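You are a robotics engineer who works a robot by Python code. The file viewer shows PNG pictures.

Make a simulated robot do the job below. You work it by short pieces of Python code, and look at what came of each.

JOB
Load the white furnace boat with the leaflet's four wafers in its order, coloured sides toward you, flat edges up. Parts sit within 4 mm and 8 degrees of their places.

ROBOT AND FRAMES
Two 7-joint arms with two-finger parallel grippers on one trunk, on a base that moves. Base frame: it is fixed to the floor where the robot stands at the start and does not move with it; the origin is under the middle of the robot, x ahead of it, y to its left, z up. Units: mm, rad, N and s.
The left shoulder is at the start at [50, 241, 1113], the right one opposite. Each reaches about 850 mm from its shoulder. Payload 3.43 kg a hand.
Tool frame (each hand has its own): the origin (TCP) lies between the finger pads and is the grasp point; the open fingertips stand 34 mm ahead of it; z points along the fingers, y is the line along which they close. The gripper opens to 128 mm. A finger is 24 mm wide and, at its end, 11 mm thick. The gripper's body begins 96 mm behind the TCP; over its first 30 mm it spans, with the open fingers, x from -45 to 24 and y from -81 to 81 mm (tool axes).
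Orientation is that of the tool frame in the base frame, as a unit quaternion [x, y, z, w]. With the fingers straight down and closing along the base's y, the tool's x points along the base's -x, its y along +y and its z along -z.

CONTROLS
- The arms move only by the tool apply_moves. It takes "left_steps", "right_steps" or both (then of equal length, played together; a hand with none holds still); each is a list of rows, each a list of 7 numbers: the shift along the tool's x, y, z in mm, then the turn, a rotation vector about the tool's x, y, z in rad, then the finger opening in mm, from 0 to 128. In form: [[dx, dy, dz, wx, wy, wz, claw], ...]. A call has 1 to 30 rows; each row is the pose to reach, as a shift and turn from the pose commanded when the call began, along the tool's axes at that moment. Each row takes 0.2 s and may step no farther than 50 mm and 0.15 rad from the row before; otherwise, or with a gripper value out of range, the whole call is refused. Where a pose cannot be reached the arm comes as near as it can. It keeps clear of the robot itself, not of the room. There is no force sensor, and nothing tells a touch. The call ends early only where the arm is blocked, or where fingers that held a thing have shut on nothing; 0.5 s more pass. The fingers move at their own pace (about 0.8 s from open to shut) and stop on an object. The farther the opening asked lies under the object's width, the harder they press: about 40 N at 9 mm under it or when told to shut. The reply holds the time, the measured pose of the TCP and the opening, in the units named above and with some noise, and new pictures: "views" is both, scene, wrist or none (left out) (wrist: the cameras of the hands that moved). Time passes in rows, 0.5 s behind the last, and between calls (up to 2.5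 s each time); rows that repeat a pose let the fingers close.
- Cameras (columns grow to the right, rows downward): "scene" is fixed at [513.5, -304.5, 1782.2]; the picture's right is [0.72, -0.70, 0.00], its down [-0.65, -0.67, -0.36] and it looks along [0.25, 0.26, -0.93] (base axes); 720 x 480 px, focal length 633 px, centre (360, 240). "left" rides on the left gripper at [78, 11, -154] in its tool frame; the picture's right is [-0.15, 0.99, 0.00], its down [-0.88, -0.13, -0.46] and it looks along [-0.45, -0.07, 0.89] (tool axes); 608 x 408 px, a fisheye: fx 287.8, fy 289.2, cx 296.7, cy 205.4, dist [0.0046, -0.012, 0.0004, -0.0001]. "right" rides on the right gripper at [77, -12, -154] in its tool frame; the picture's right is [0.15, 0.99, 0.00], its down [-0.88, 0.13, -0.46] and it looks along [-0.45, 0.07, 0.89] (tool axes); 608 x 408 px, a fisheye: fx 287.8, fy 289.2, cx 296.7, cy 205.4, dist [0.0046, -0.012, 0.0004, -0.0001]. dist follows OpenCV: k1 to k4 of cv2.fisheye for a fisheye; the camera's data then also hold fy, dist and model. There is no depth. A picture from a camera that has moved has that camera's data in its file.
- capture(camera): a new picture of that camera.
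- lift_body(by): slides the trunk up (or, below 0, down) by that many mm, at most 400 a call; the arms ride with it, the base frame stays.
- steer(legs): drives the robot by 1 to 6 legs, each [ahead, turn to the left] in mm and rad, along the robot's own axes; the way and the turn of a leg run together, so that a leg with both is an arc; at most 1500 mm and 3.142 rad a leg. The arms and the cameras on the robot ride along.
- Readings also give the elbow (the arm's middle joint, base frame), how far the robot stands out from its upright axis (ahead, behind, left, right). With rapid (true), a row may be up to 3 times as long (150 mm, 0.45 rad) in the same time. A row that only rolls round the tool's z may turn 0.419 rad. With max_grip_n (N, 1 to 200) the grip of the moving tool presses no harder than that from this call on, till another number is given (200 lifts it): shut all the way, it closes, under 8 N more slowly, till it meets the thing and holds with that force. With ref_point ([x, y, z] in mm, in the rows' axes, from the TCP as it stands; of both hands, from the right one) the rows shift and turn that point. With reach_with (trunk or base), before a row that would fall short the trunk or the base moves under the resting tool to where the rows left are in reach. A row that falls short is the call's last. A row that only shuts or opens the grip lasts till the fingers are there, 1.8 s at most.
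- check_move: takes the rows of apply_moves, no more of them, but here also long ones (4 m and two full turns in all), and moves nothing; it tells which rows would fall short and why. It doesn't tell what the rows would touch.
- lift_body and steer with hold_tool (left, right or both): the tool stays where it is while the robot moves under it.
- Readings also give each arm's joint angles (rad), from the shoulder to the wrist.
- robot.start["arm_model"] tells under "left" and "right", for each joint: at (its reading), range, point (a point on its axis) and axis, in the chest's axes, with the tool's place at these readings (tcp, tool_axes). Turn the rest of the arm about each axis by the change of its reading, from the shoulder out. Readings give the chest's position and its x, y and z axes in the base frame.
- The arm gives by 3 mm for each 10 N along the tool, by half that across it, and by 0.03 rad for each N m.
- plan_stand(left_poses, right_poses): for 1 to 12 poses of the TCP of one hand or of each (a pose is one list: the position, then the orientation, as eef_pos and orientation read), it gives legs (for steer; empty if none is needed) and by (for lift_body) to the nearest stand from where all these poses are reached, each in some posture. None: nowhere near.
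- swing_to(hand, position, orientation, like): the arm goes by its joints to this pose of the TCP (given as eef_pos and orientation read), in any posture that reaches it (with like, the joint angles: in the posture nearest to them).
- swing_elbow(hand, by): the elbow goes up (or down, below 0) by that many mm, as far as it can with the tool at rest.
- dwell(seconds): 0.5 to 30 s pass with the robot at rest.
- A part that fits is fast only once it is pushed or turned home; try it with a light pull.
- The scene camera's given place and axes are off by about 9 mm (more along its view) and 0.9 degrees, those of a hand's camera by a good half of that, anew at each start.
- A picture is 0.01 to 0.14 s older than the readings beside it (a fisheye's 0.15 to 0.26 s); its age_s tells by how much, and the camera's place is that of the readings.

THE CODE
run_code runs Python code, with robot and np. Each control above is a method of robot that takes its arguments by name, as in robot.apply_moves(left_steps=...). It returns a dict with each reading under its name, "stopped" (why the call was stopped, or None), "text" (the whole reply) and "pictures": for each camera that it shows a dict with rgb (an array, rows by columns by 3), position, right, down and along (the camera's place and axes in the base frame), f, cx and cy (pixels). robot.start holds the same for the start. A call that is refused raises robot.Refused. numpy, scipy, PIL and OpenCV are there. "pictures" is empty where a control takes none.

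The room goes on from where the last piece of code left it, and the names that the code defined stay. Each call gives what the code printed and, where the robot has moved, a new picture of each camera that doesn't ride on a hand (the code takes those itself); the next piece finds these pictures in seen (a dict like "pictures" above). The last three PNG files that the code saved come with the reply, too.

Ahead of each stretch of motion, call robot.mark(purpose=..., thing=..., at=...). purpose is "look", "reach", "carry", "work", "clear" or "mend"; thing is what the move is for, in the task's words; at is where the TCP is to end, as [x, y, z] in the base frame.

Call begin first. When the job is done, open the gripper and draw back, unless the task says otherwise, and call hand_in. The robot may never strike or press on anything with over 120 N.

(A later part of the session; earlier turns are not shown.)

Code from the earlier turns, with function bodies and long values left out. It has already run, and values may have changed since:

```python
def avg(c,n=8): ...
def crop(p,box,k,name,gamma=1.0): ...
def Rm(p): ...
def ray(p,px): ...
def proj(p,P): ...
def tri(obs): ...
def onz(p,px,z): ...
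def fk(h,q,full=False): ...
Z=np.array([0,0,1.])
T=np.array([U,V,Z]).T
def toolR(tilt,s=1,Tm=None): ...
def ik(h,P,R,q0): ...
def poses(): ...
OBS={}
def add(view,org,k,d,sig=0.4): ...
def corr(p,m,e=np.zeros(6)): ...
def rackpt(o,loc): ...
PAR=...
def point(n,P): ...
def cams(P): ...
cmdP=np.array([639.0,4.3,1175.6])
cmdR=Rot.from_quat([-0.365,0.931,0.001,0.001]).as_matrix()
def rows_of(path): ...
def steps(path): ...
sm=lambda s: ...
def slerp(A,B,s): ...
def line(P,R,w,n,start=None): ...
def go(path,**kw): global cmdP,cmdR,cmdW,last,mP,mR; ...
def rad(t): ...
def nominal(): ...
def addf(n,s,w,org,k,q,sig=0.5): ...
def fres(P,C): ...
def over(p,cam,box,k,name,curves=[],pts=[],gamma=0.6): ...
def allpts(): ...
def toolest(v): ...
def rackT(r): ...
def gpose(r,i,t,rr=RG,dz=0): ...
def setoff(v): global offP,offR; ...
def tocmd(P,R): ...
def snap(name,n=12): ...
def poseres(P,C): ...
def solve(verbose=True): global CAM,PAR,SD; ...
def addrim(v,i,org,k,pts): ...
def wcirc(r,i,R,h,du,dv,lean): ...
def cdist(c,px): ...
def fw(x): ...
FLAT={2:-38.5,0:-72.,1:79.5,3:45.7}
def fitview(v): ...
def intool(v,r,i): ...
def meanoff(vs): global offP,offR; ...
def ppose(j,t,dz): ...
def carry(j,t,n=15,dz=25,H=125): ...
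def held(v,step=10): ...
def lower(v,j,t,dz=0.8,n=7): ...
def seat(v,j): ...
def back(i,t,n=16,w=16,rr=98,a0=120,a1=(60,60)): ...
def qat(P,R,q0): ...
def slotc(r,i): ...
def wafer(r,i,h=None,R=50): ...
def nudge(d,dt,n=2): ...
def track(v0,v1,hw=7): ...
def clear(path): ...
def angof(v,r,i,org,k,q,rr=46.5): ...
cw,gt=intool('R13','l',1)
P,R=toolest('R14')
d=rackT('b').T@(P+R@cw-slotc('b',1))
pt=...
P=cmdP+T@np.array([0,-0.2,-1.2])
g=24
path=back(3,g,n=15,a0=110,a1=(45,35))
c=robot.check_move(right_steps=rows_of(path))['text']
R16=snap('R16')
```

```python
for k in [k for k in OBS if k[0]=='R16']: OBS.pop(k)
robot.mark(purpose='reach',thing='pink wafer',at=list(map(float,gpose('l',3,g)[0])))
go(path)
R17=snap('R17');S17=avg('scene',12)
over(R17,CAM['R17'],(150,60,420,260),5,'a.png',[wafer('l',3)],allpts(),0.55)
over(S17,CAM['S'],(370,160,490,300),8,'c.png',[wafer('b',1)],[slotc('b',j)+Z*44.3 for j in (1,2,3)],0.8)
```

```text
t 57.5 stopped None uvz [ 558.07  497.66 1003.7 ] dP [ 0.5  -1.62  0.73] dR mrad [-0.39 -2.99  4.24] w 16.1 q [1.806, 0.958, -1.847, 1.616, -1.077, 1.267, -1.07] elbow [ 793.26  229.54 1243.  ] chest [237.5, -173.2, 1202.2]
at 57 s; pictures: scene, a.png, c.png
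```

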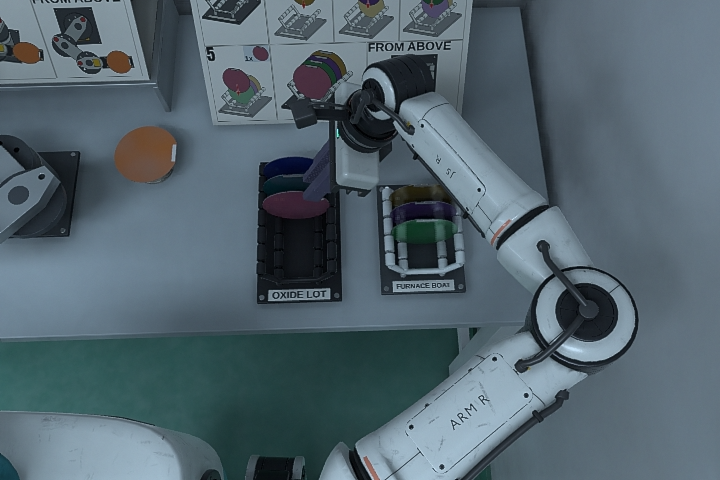

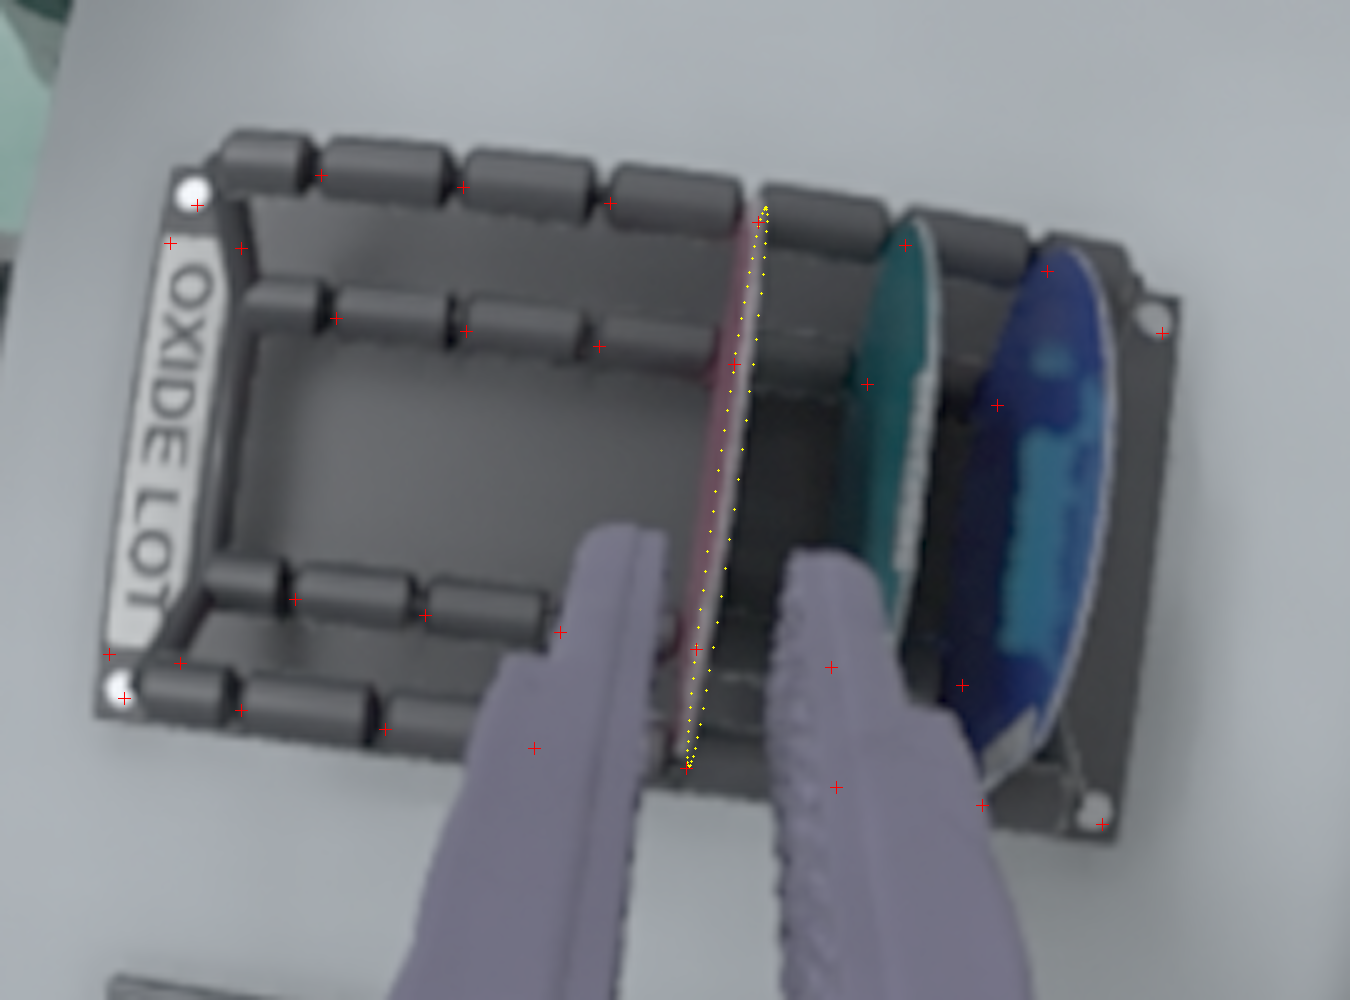

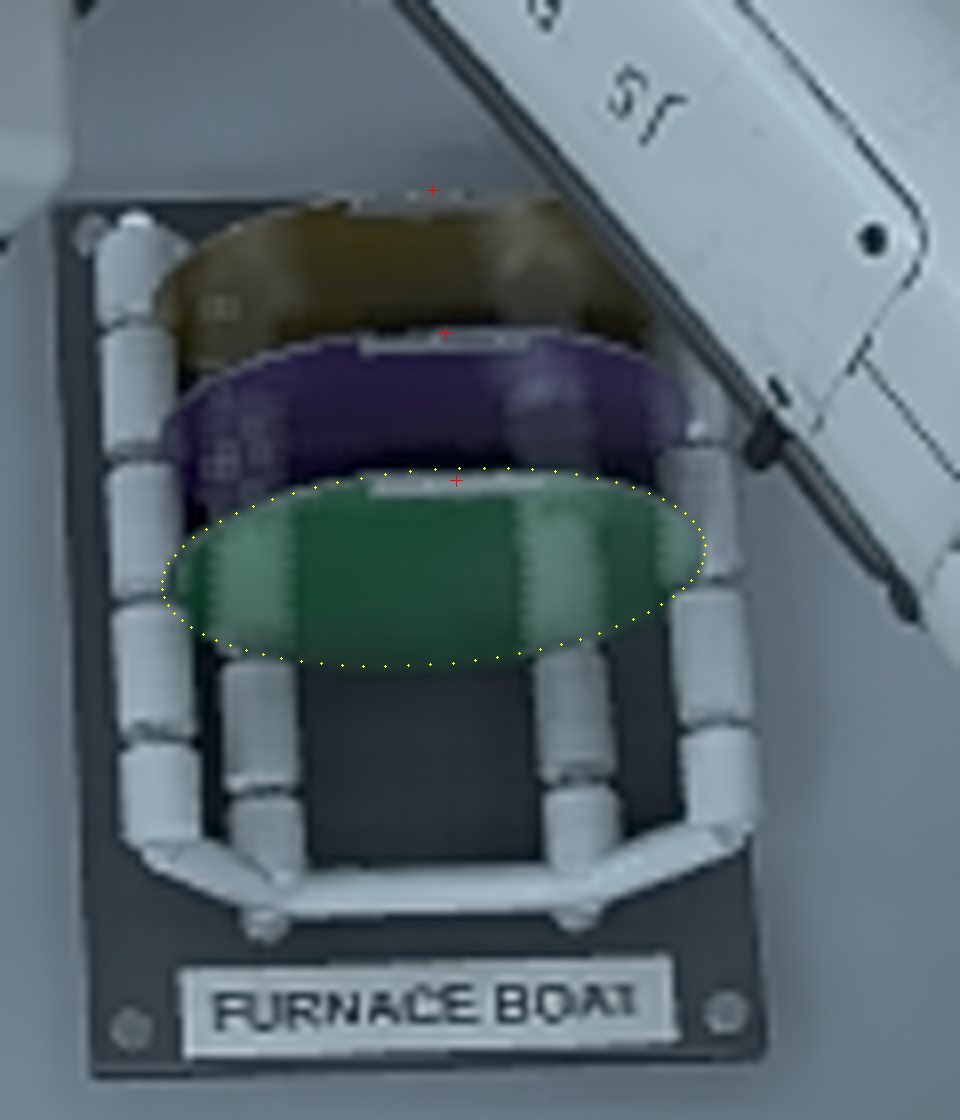

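```python
add('R17',(150,60),5,dict(lsFL=(193,194),lsBL=(1155,319),lsFR=(122,689),lsBR=(1095,811),llFL=(167,232),llFR=(106,645),lUL=[(315,166),(456,176),(603,192)],lLL=[(330,308),(459,320),(591,335)],lLR=[(289,589),(420,603)],lUR=[(238,699),(378,718)]))
CT,a_,b_=nominal();solve(False);c17,_=intool('R17','l',3);setoff('R17')
if abs(c17[1])<3:
    P,R=tocmd(*gpose('l',3,g))
    path=line(P,R,16,5)+[(P,R,0)]
    robot.mark(purpose='reach',thing='pink wafer',at=list(map(float,P)))
    go(path,max_grip_n=20)
    R18=snap('R18');track('R17','R18');fitview('R18');intool('R18','l',3)
    over(R18,CAM['R18'],(130,70,430,300),5,'a.png',[wafer('l',3)],allpts(),0.55)
```

```text
right [ 2.68 -2.13  5.86 -2.51 -0.7   1.75] +- [0.22 0.25 0.39 0.87 0.96 0.87]
b [707.3  461.58 -19.94] +- [0.26 0.23 1.06]
l [517.97 485.86 -19.52] +- [0.26 0.23 1.08]
zp [856.92] +- [0.3]
rail [51.86 46.54 30.01 15.17] +- [0.08 0.14 0.07 0.17]
pitch [28.42 28.34] +- [0.06 0.05]
S rms 0.36 [('bUL0', array([0.3, 1.5]))]
R0 rms 0.47 []
L0 rms 0.34 []
R1 rms 0.27 []
L1 rms 0.4 []
R2 rms 0.63 [('llFR', array([-0.3, -1.2])), ('bsFR', array([0.8, 1.2])), ('bUL2', array([ 0.3, -1.8])), ('bUR2', array([ 1.1, -1.2]))]
R3 rms 0.3 []
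R4 rms 0.36 []
R5 rms 0.29 []
R6 rms 0.33 []
R7 rms 0.41 []
R8 rms 0.44 []
R9 rms 0.18 []
R10 rms 0.26 []
R11 rms 0.27 []
R12 rms 0.22 []
R13 rms 0.32 []
R14 rms 0.19 []
R15 rms 0.31 []
R17 rms 0.24 []
slot centre in tool [ 0.97 -0.92 99.34] normal [  1.84 999.99   3.33] tilt 23.73
off [1.95 0.52 0.9 ] [ 0.2  -3.68  1.75]
t 59.6 stopped None uvz [537.57 498.21 961.3 ] dP [-0.69 -0.86  0.46] dR mrad [ 2.19  1.24 -1.49] w 0.2 q [1.721, 0.927, -1.861, 1.635, -1.121, 1.162, -1.051] elbow [ 784.98  241.61 1228.6 ] chest [237.5, -173.2, 1202.2]
R18 e [-0.39  1.65  2.32  1.   -4.05  3.03] rms 0.45 [('llFR', array([-0.3, -1.1]))]
slot centre in tool [ 0.07  1.11 50.23] normal [  3.7  999.99   0.83] tilt 24.37
at 60 s; pictures: scene, a.png
```

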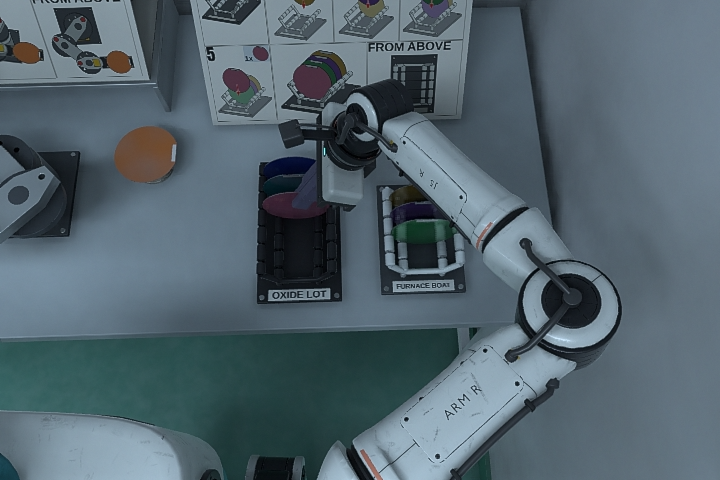

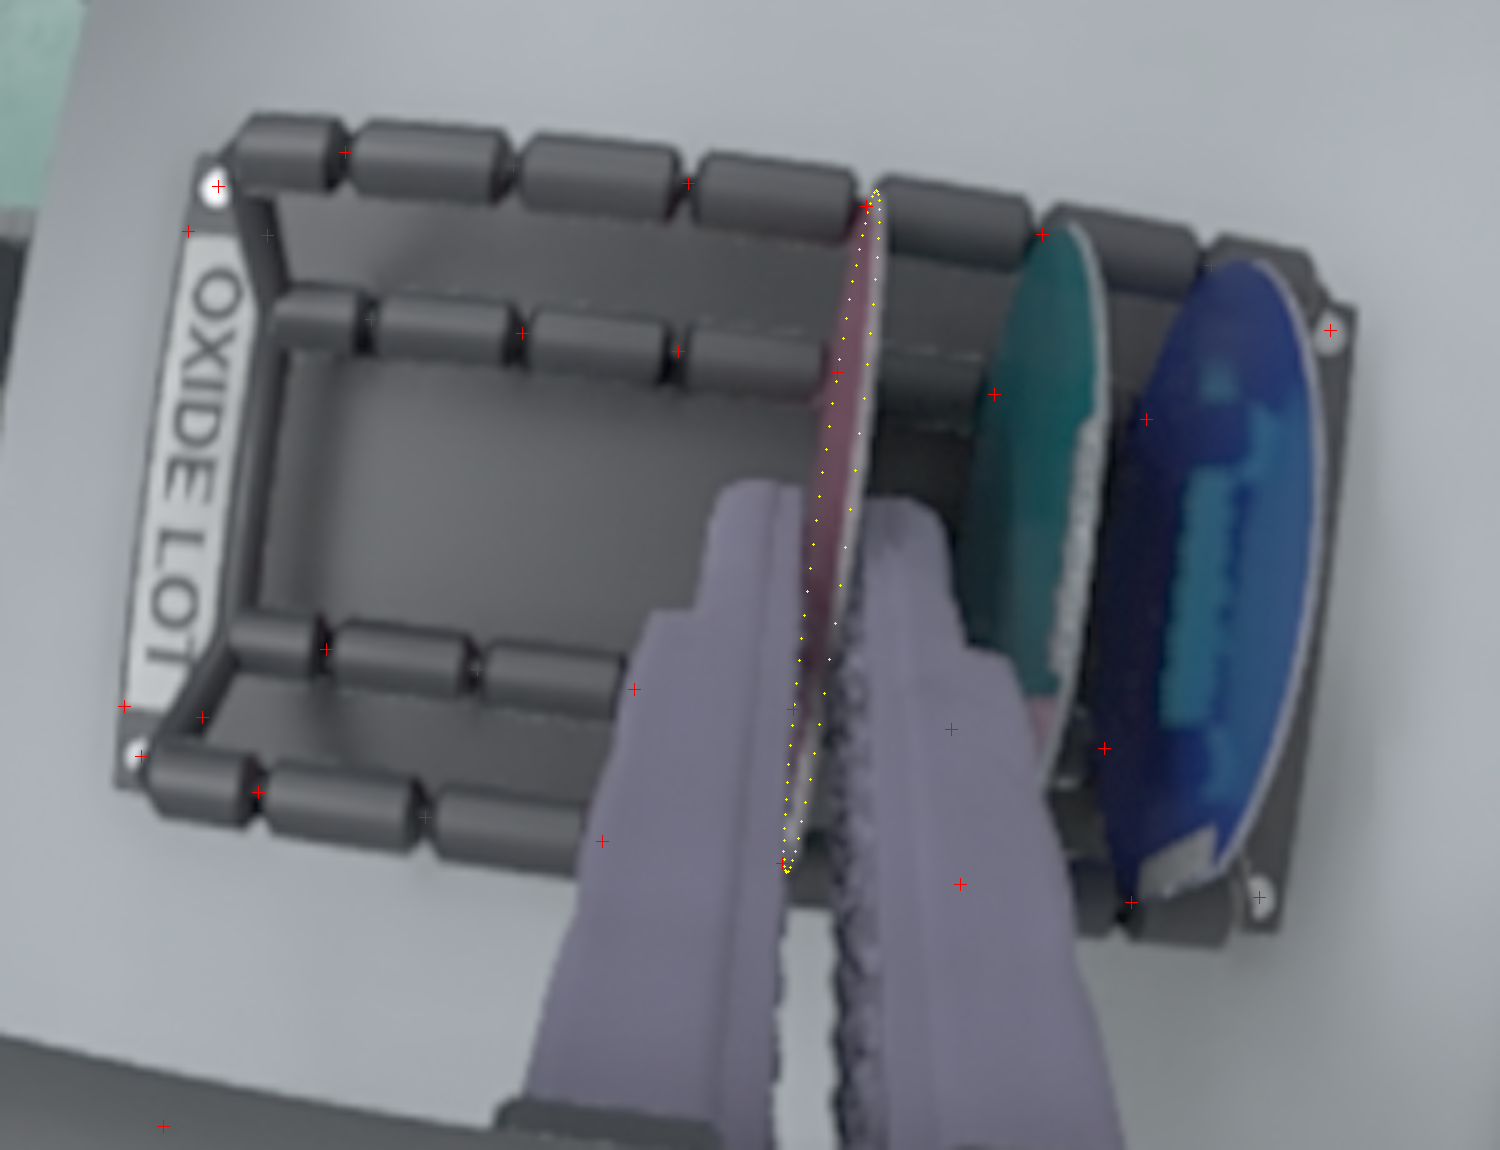

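```python
R19=snap('R19');print(R19['age_s'],R19['position']-R18['position'])
track('R18','R19');fitview('R19');cw,gt=intool('R19','l',3);cw[1]=0.1
over(R19,CAM['R19'],(130,70,430,300),4,'a.png',[wafer('l',3)],allpts(),0.55)
def carry(j,t,n=15,dz=25,H=125,s0=0.35,s1=0.9):
    P1,R1_=tocmd(*ppose(j,t,dz));c0=T.T@(cmdP+cmdR@cw);c1=T.T@(P1+R1_@cw);out=[]
    for k in range(1,n+1):
        s=sm(k/n);b=np.array([(1-s)**3,3*s*(1-s)**2,3*s*s*(1-s),s**3])
        u=b@[c0[0],c0[0],c1[0],c1[0]];z=b@[c0[2],c0[2]+H,c0[2]+H,c1[2]]
        a=sm((s-s0)/(s1-s0));v=(c0[1]+(u-c0[0])*PAR['l'][2]/1000)*(1-a)+c1[1]*a
        R=slerp(cmdR,R1_,sm((k/n-0.12)/0.8))
        out.append((T@np.array([u,v,z])-R@cw,R,0))
    return out
meanoff(['R14','R9','R3','R5']);pt=gt-FLAT[3]
path=carry(0,pt,n=15,dz=26,H=135,s0=0.2,s1=0.72);print(steps(path).max(0))
cc=np.array([T.T@(P+R@cw) for P,R,w in path]);print(cc.T.round(0));print(np.hypot(cc[:,0]-707.3,cc[:,2]-913).round(0));clear(path)
print(robot.check_move(right_steps=rows_of(path))['text'])
```

```text
0.22 [0. 0. 0.]
R19 e [-0.39  1.65  2.32  1.   -4.05  3.03] rms 0.45 [('llFR', array([-0.3, -1.1]))]
slot centre in tool [ 0.07  1.11 50.23] normal [  3.7  999.99   0.83] tilt 24.37
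[34.13  0.1 ]
[[ 518.  519.  522.  531.  547.  569.  597.  626.  654.  676.  692.  700.  704.  705.  705.]
 [ 500.  500.  500.  499.  497.  484.  461.  437.  422.  419.  419.  419.  419.  419.  419.]
 [ 919.  932.  950.  971.  991. 1008. 1017. 1019. 1013. 1001.  985.  968.  953.  943.  939.]]
[190. 190. 189. 185. 179. 167. 152. 134. 114.  94.  74.  55.  40.  30.  26.]
[[ 112.  117.  121.  122.  119.  112.  102.   90.   75.   58.   40.   20.    5.   -5.   -8.]
 [ -28.  -16.    2.   25.   49.   70.   89.  105.  117.  125.  128.  128.  126.  123.  122.]
 [  96.  105.  122.  143.  165.  184.  198.  203.  201.  191.  171.  151.  136.  126.  123.]
 [ 105.  117.  136.  158.  181.  199.  211.  215.  210.  198.  177.  152.  132.  121.  117.]
 [ 538.  539.  542.  549.  562.  580.  603.  627.  649.  667.  679.  685.  687.  688.  688.]
 [ 499.  499.  499.  499.  497.  484.  461.  437.  422.  419.  419.  419.  419.  419.  419.]
 [ 965.  978.  996. 1018. 1039. 1057. 1067. 1070. 1063. 1051. 1034. 1016. 1000.  990.  986.]]
every row is in reach
at 60 s; pictures: scene, a.png
```

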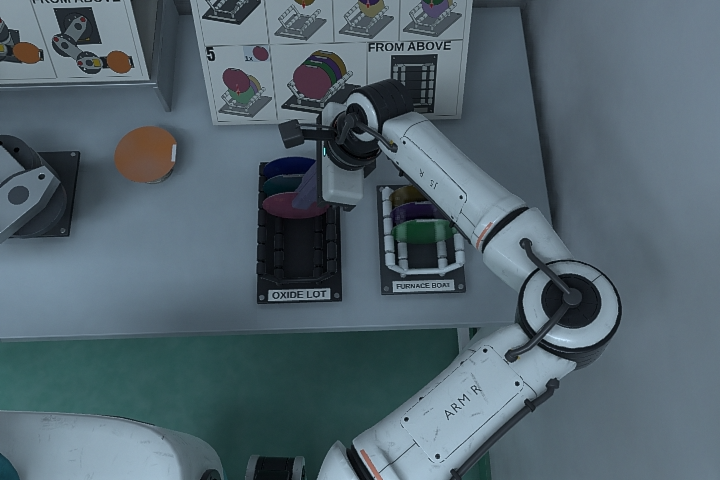

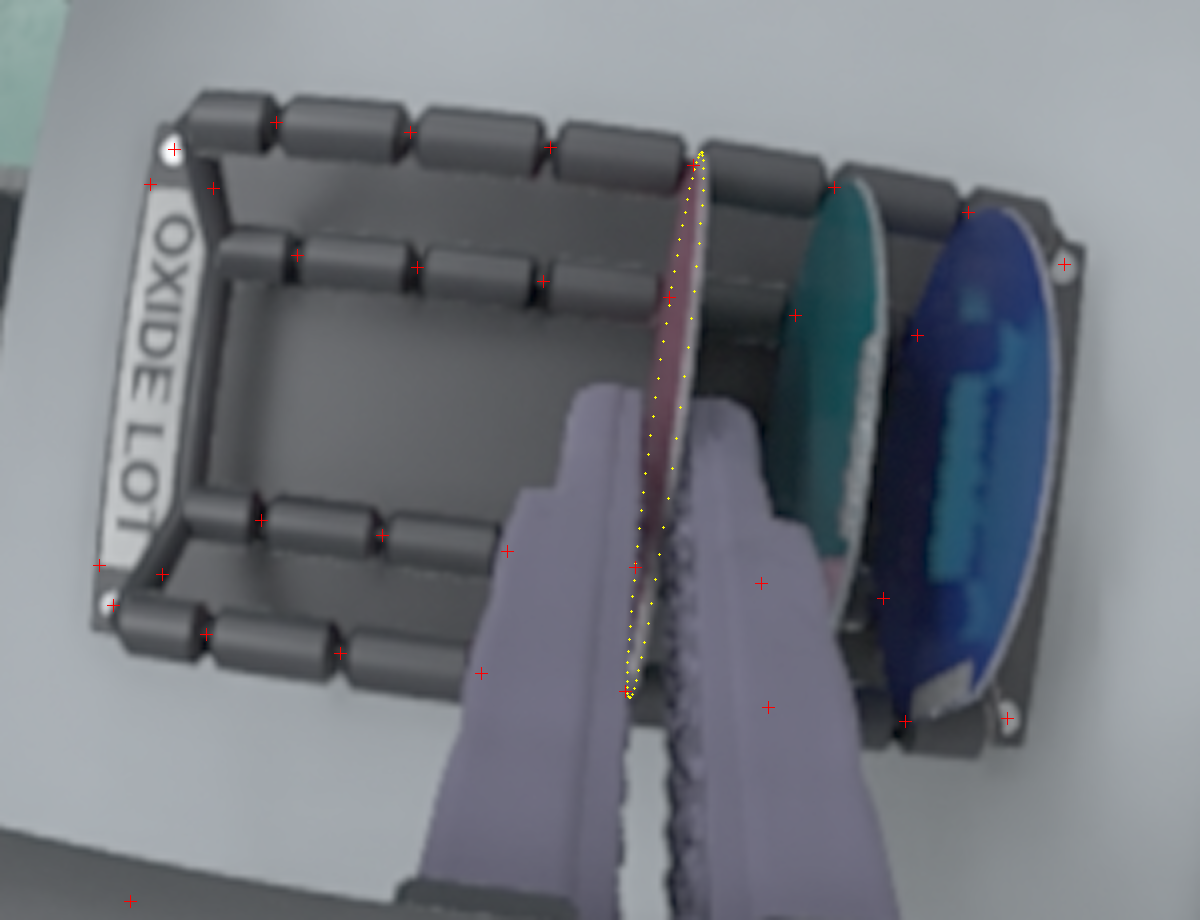

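```python
cw[2]=51.0
path=carry(0,pt,n=16,dz=26,H=135,s0=0.2,s1=0.72)
robot.mark(purpose='carry',thing='pink wafer',at=list(map(float,ppose(0,pt,0)[0])))
go(path)
R20=snap('R20');S20=avg('scene',10)
over(R20,CAM['R20'],(230,40,470,250),6,'a.png',[held('R20')],allpts(),0.8)
over(S20,CAM['S'],(370,150,490,300),7,'c.png',[held('R20')],[],0.8)
```

```text
t 63.3 stopped None uvz [688.91 420.   987.5 ] dP [1.42 1.   0.38] dR mrad [-3.19  3.96 -3.83] w 0.1 q [2.023, 1.021, -2.103, 1.983, -1.649, 1.618, -0.726] elbow [ 803.62  203.   1268.8 ] chest [237.5, -173.2, 1201.7]
at 63 s; pictures: scene, a.png, c.png
```

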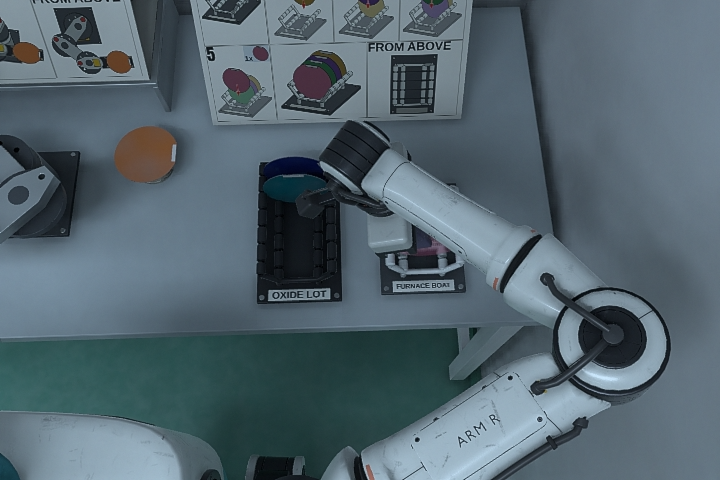

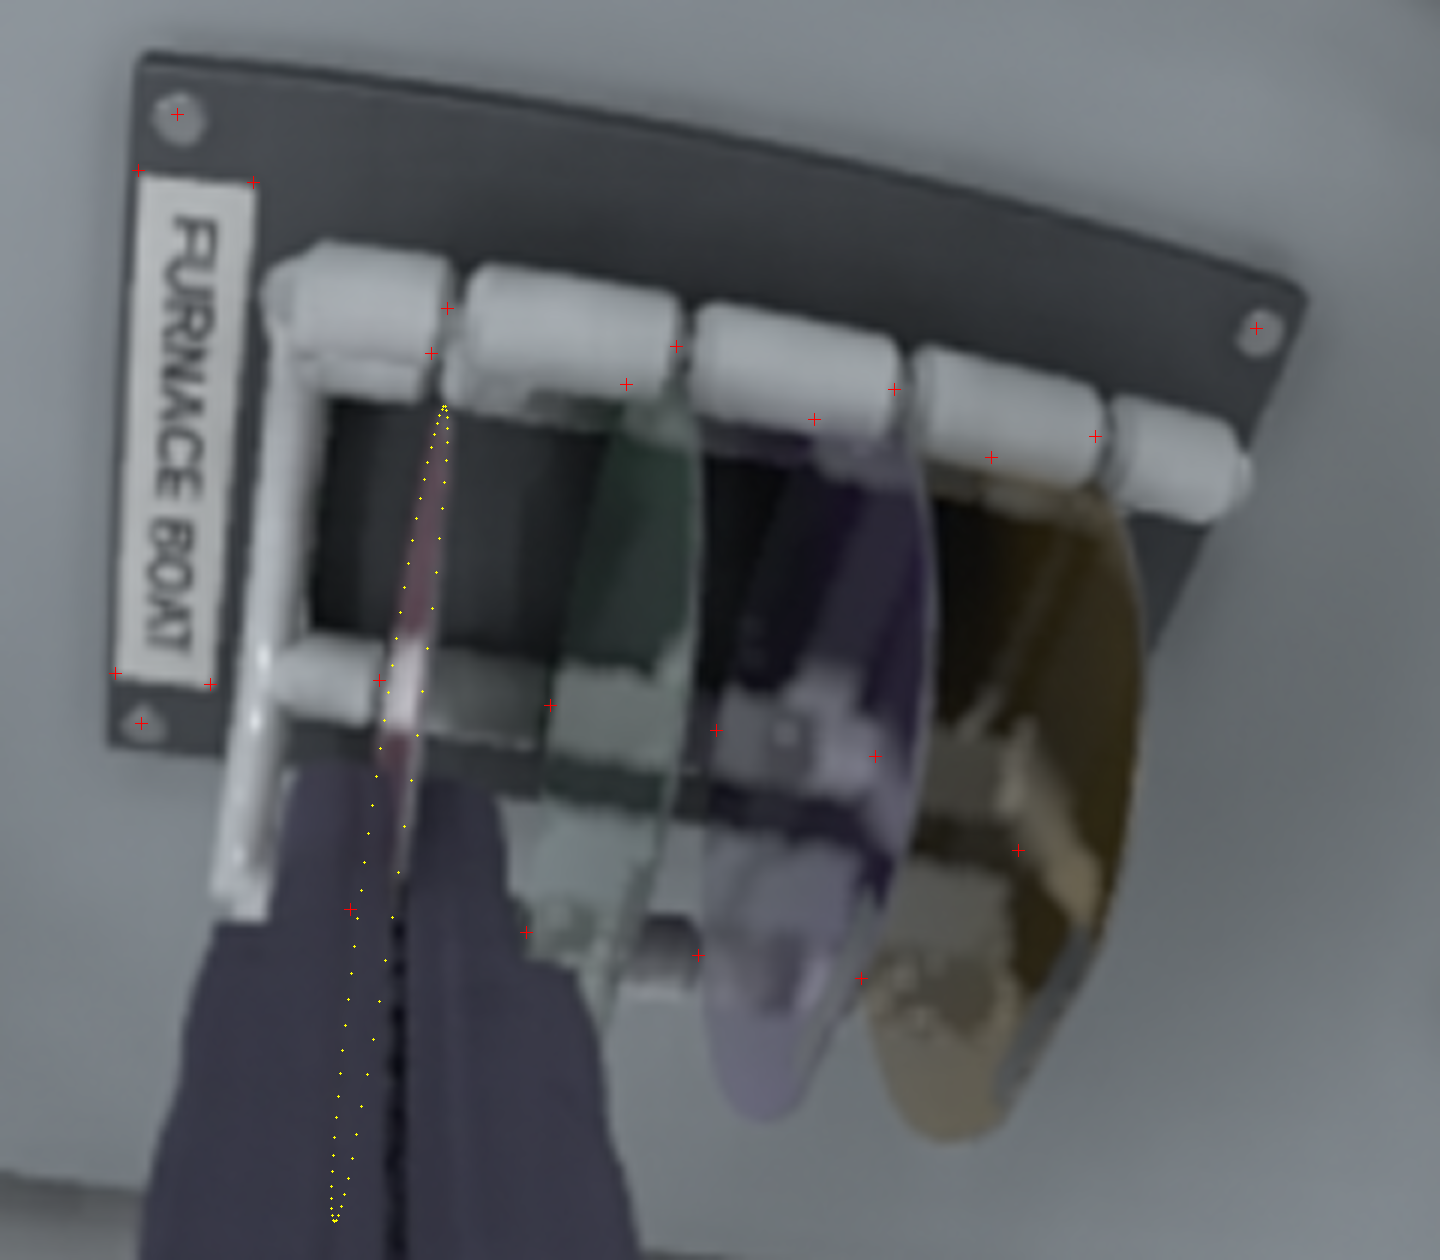

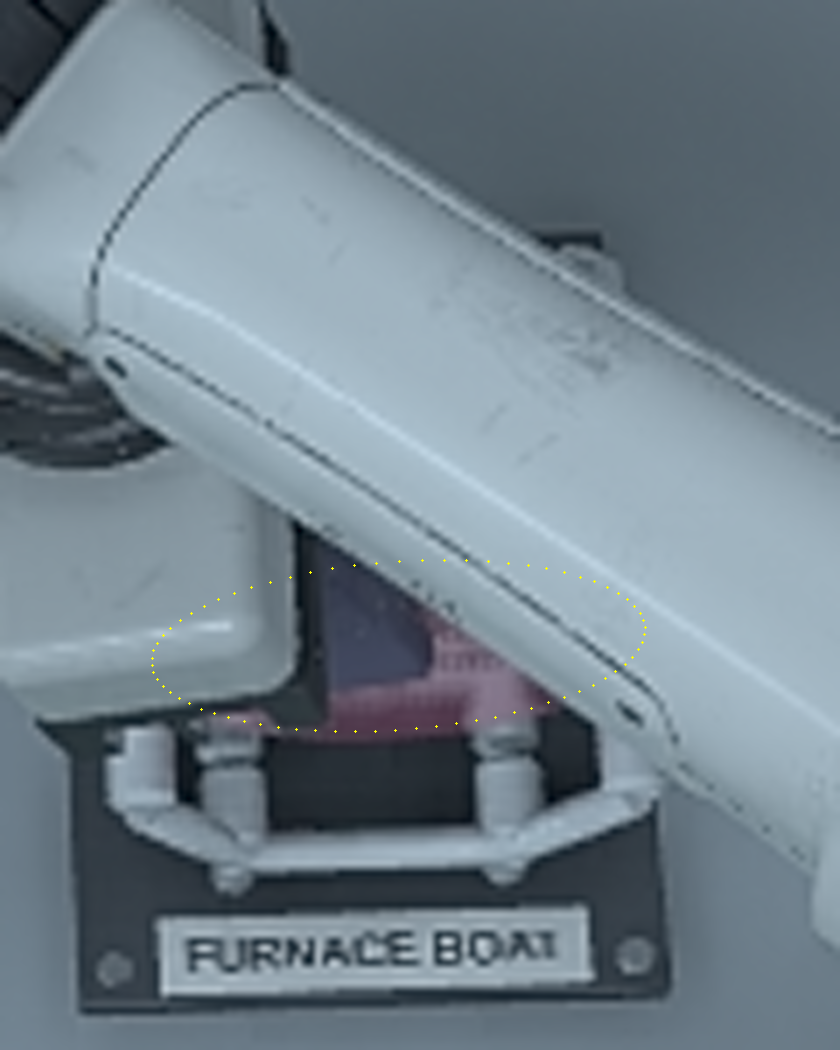

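```python
add('R20',(230,40),6,dict(bsFL=(179,119),bsBL=(1260,333),bsFR=(144,726),blFL=(140,174),blBL=(256,185),blFR=(118,675),blBR=(213,687),bUL=[(454,312),(683,351),(904,394),(1104,442)]))
fitview('R20');intool('R20','b',0);cw[1]=0.15;seat('R20',0)
P,R=toolest('R20');d=rackT('b').T@(P+R@cw-slotc('b',0))
print([(n,(proj(CAM['R20'],point(n,PAR))[0]-o[0]).round(1).tolist()) for (vv,n),o in OBS.items() if vv=='R20'])
if np.abs(d[:2]).max()<4:
    path=lower('R20',0,pt,dz=0.5)
    robot.mark(purpose='carry',thing='pink wafer',at=list(map(float,path[-1][0])))
    go(path)
    R21=snap('R21');track('R20','R21');fitview('R21');intool('R21','b',0);seat('R21',0)
    over(R21,CAM['R21'],(225,55,485,280),6,'a.png',[wafer('b',j) for j in range(4)],allpts(),0.8)
```

```text
R20 e [-0.82 -0.96  0.67 -0.3   0.55  0.13] rms 0.22 []
slot centre in tool [ 8.07 -0.07 74.51] normal [  3.2  999.99  -0.26] tilt -20.26
wafer centre rel. to seat [-0.63  0.2  24.83]
[('bsFL', [0.2, -0.4]), ('bsBL', [0.3, -0.2]), ('bsFR', [-0.1, 0.1]), ('blFL', [0.4, -0.1]), ('blBL', [0.2, 0.0]), ('blFR', [-0.0, 0.3]), ('blBR', [-0.0, 0.2]), ('bUL0', [-0.2, 0.2]), ('bUL1', [-0.1, -0.1]), ('bUL2', [-0.5, 0.0]), ('bUL3', [-0.2, -0.1])]
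off [ 0.73  0.4  -1.1 ] [-1.46  3.99 -0.57]
t 64.9 stopped None uvz [688.15 418.9  962.7 ] dP [ 0.17  0.13 -0.03] dR mrad [ 2.71  2.89 -1.48] w 0.1 q [1.972, 1.016, -2.122, 1.99, -1.7, 1.573, -0.702] elbow [ 804.07  206.52 1263.2 ] chest [237.5, -173.1, 1201.6]
R21 e [-1.53  0.95  1.71 -0.74  1.57 -0.75] rms 0.46 [('bUL0', array([-0.6,  1.5]))]
slot centre in tool [ 1.78  0.28 53.01] normal [  0.02 999.98   5.78] tilt -20.65
wafer centre rel. to seat [ 0.89 -0.14  2.49]
at 65 s; pictures: scene, a.png
```

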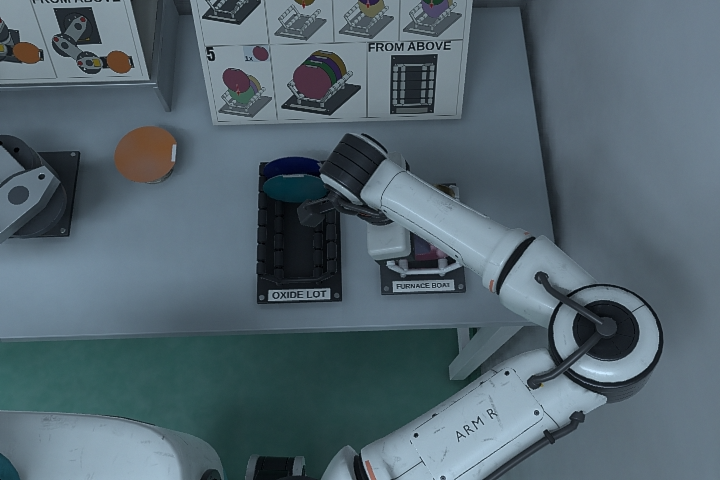

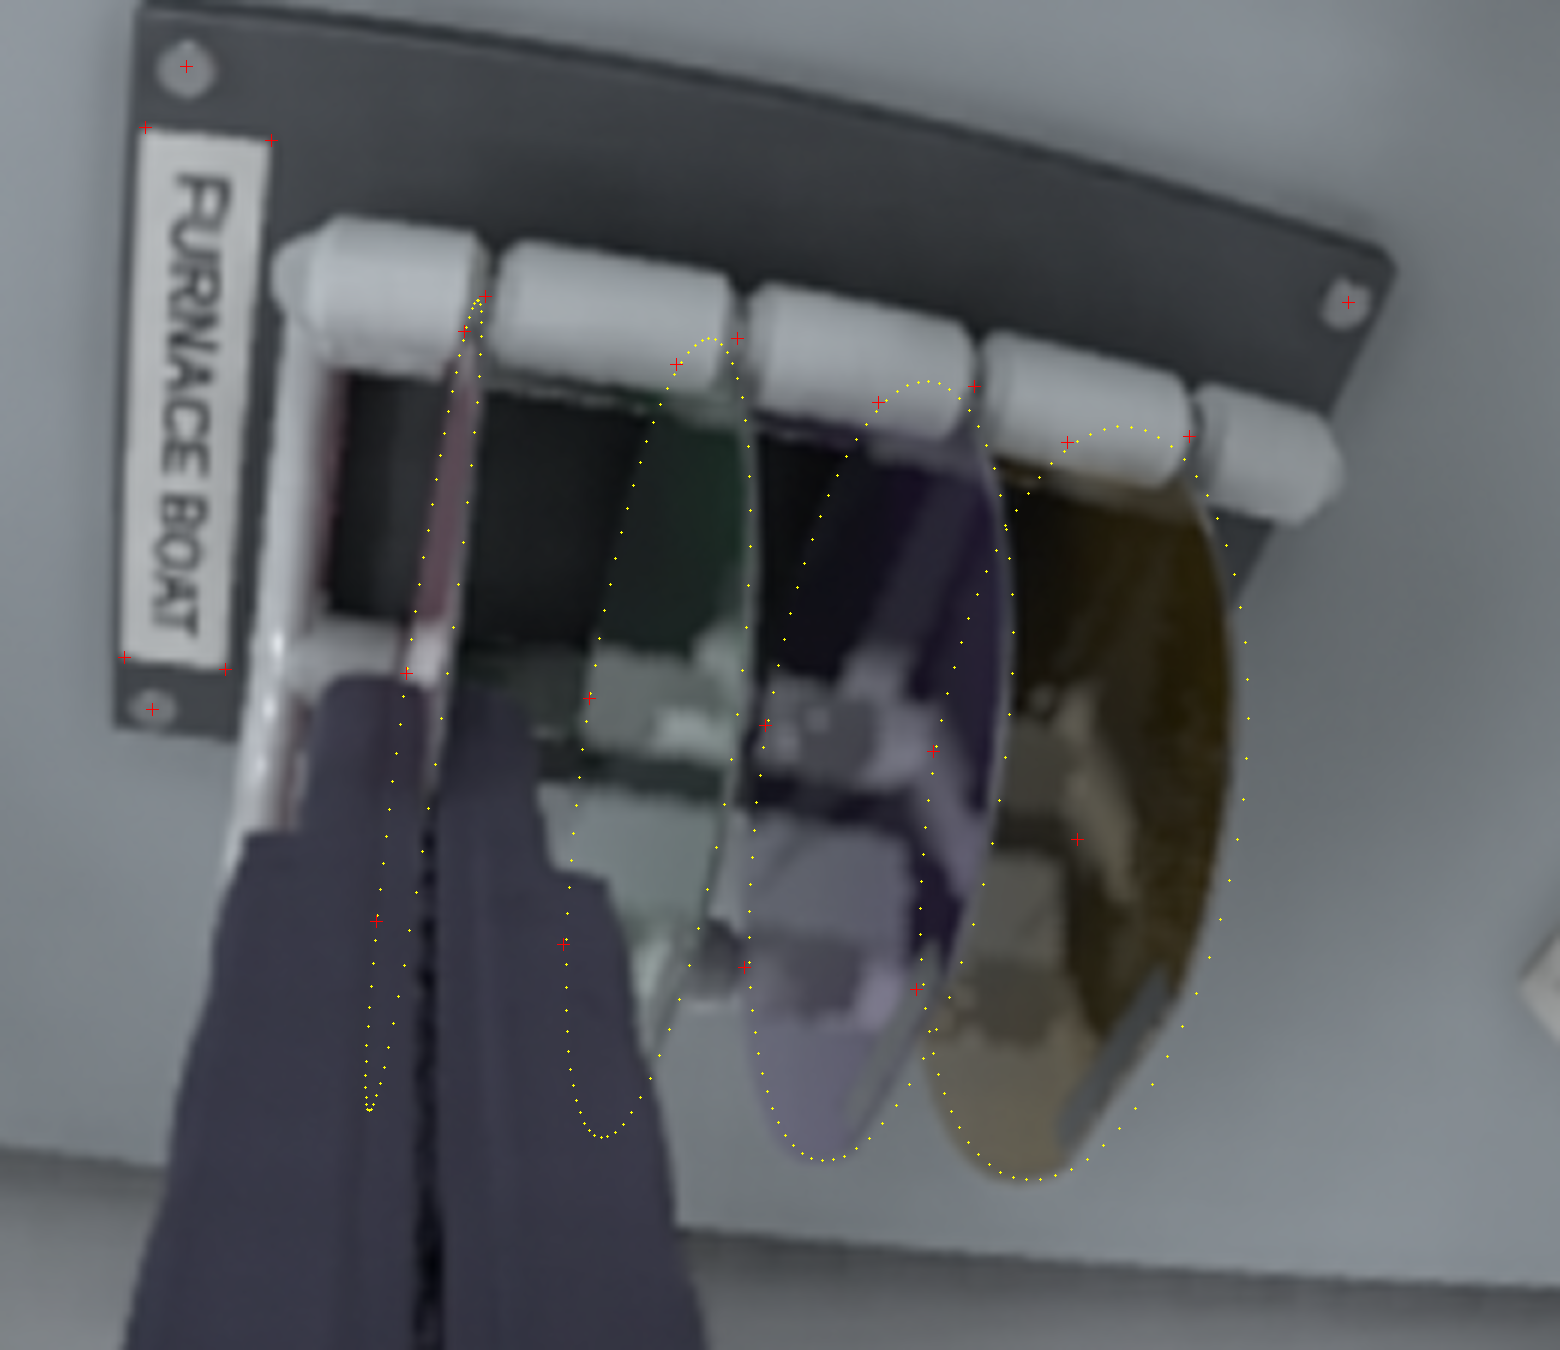

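```python
Pe=T@np.array([735,365,1075.]);Re=toolR(3,1,rackT('b'))
c0=cmdP;d0=-cmdR[:,2];n=10;path=[]
for k in range(1,n+1):
    s=sm(k/n);b=np.array([(1-s)**3,3*s*(1-s)**2,3*s*s*(1-s),s**3])
    c=T.T@(b@np.array([c0,c0+d0*30+Z*30,c0+Z*100,Pe]));a=sm((s-0.35)/0.65);c[1]=(T.T@c0)[1]*(1-a)+365*a
    path.append((T@c,slerp(cmdR,Re,sm((k/n-0.15)/0.85)),16 if k<6 else 128))
print(steps(path).max(0));clear(path)
c=robot.check_move(right_steps=rows_of(path))['text'];print(c)
robot.mark(purpose='clear',thing='pink wafer',at=list(map(float,Pe)))
go([(cmdP,cmdR,16)])
if last['right_width']>12 and 'every row' in c:
    go(path)
    R22=snap('R22');S22=avg('scene',12)
    over(R22,CAM['R22'],(280,60,500,260),6,'a.png',[wafer('b',j) for j in range(4)],[slotc('b',j)+Z*44.3 for j in range(4)]+[point('bs'+c_,PAR) for c_ in ['FL','FR','BL','BR']],0.7)
    over(S22,CAM['S'],(370,160,490,300),8,'c.png',[wafer('b',0)],[slotc('b',j)+Z*44.3 for j in range(4)],0.8)
```

```text
[25.38  0.08]
[[ -27.  -15.    2.   22.   40.   55.   66.   73.   78.   79.]
 [ 115.  117.  122.  127.  138.  151.  165.  178.  187.  190.]
 [ 106.  117.  134.  153.  171.  186.  197.  204.  208.  209.]
 [  97.  109.  131.  158.  188.  217.  240.  258.  269.  273.]
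 [ 687.  686.  684.  685.  690.  699.  710.  723.  732.  735.]
 [ 419.  419.  419.  419.  412.  395.  377.  368.  365.  365.]
 [ 967.  979.  996. 1017. 1036. 1052. 1064. 1071. 1074. 1075.]]
every row is in reach
t 65.7 stopped None uvz [687.14 418.52 962.6 ] dP [-0.84 -0.24 -0.13] dR mrad [ 2.71  2.89 -1.48] w 15.9 q [1.972, 1.019, -2.122, 1.995, -1.702, 1.573, -0.698] elbow [ 804.7   204.93 1263.2 ] chest [237.5, -173.2, 1201.6]
t 68.3 stopped None uvz [ 735.12  364.3  1077.2 ] dP [ 0.12 -0.7   2.2 ] dR mrad [0.16 1.5  2.03] w 128.0 q [2.238, 1.429, -1.939, 1.906, -1.339, 1.794, -1.143] elbow [ 842.84   91.99 1236.6 ] chest [236.5, -171.5, 1203.2]
at 68 s; pictures: scene, a.png, c.png
```

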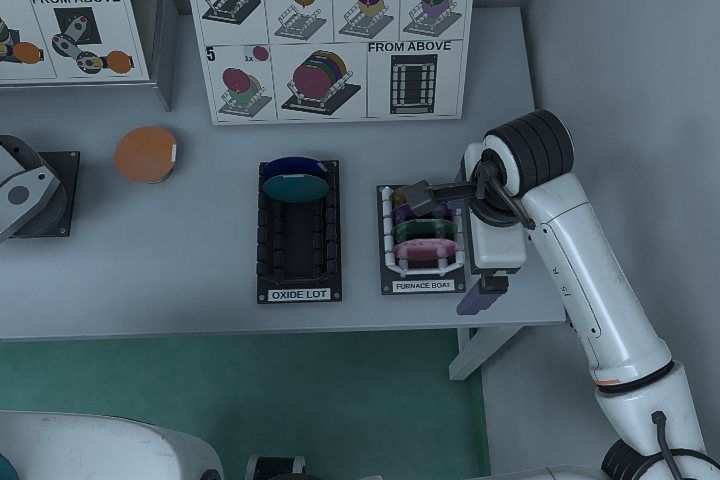

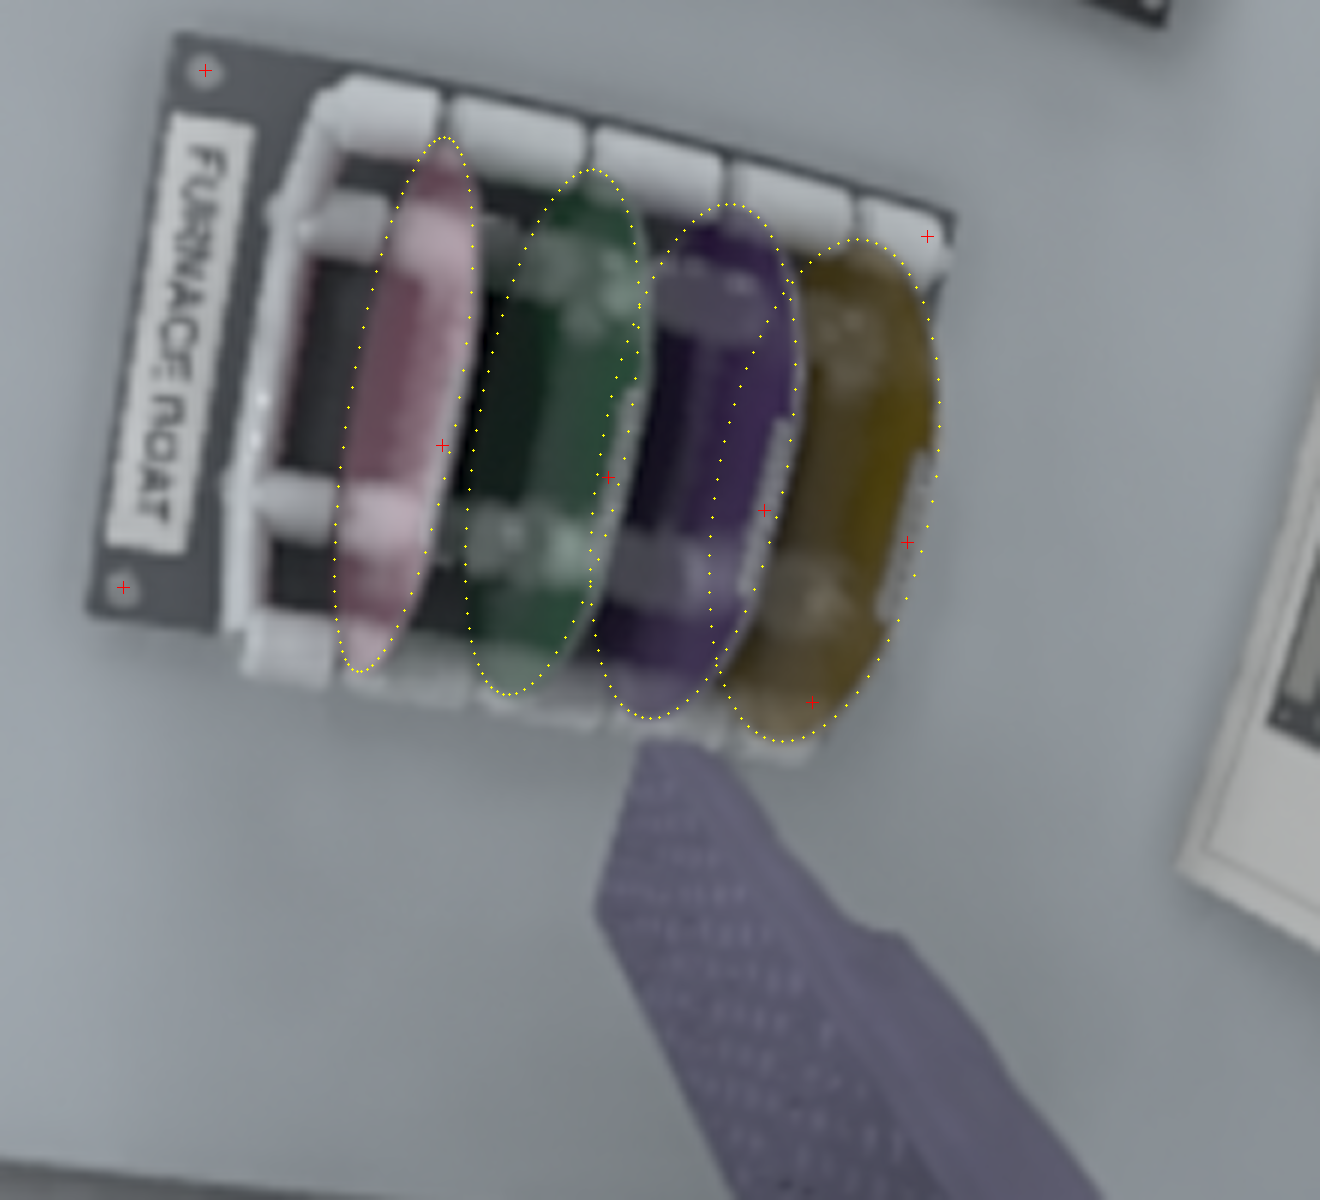

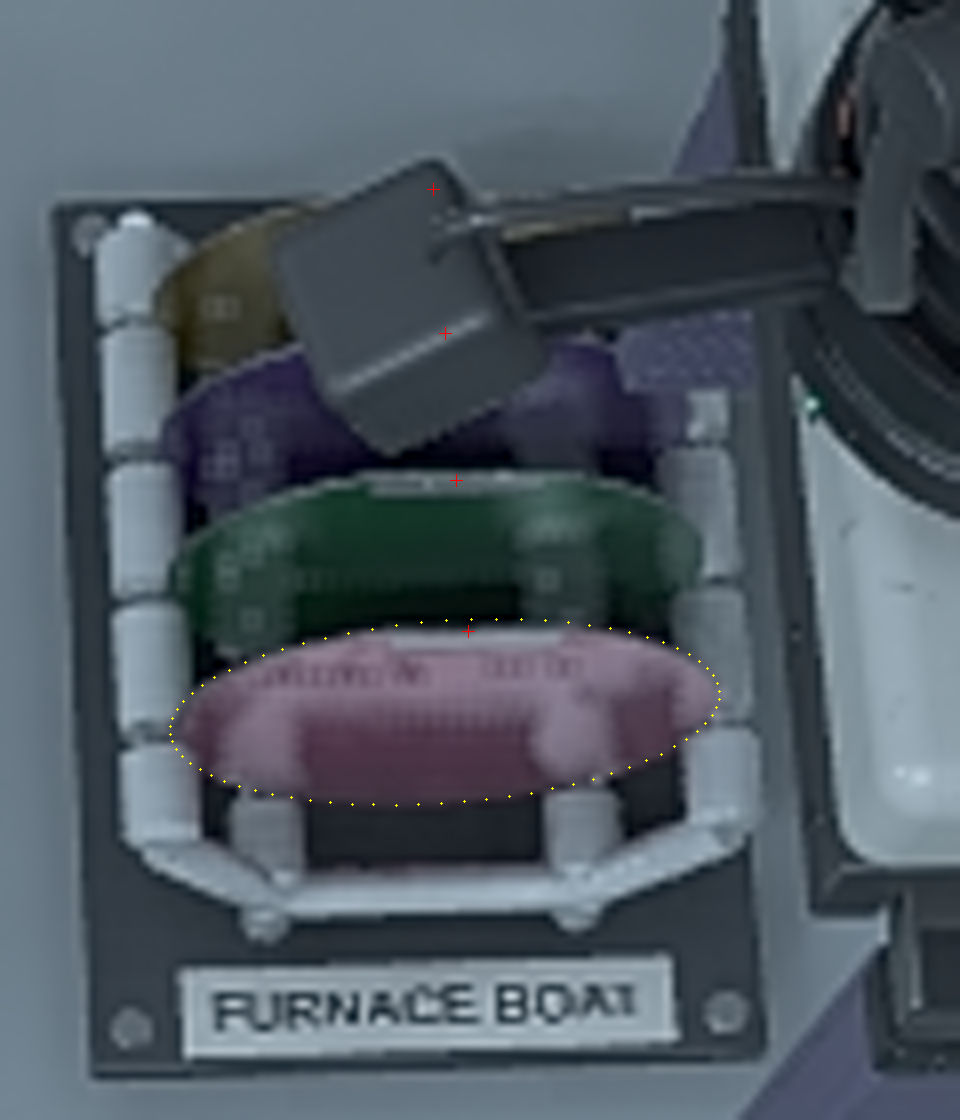

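Request:
hand_in()

```text
Handed in.
```

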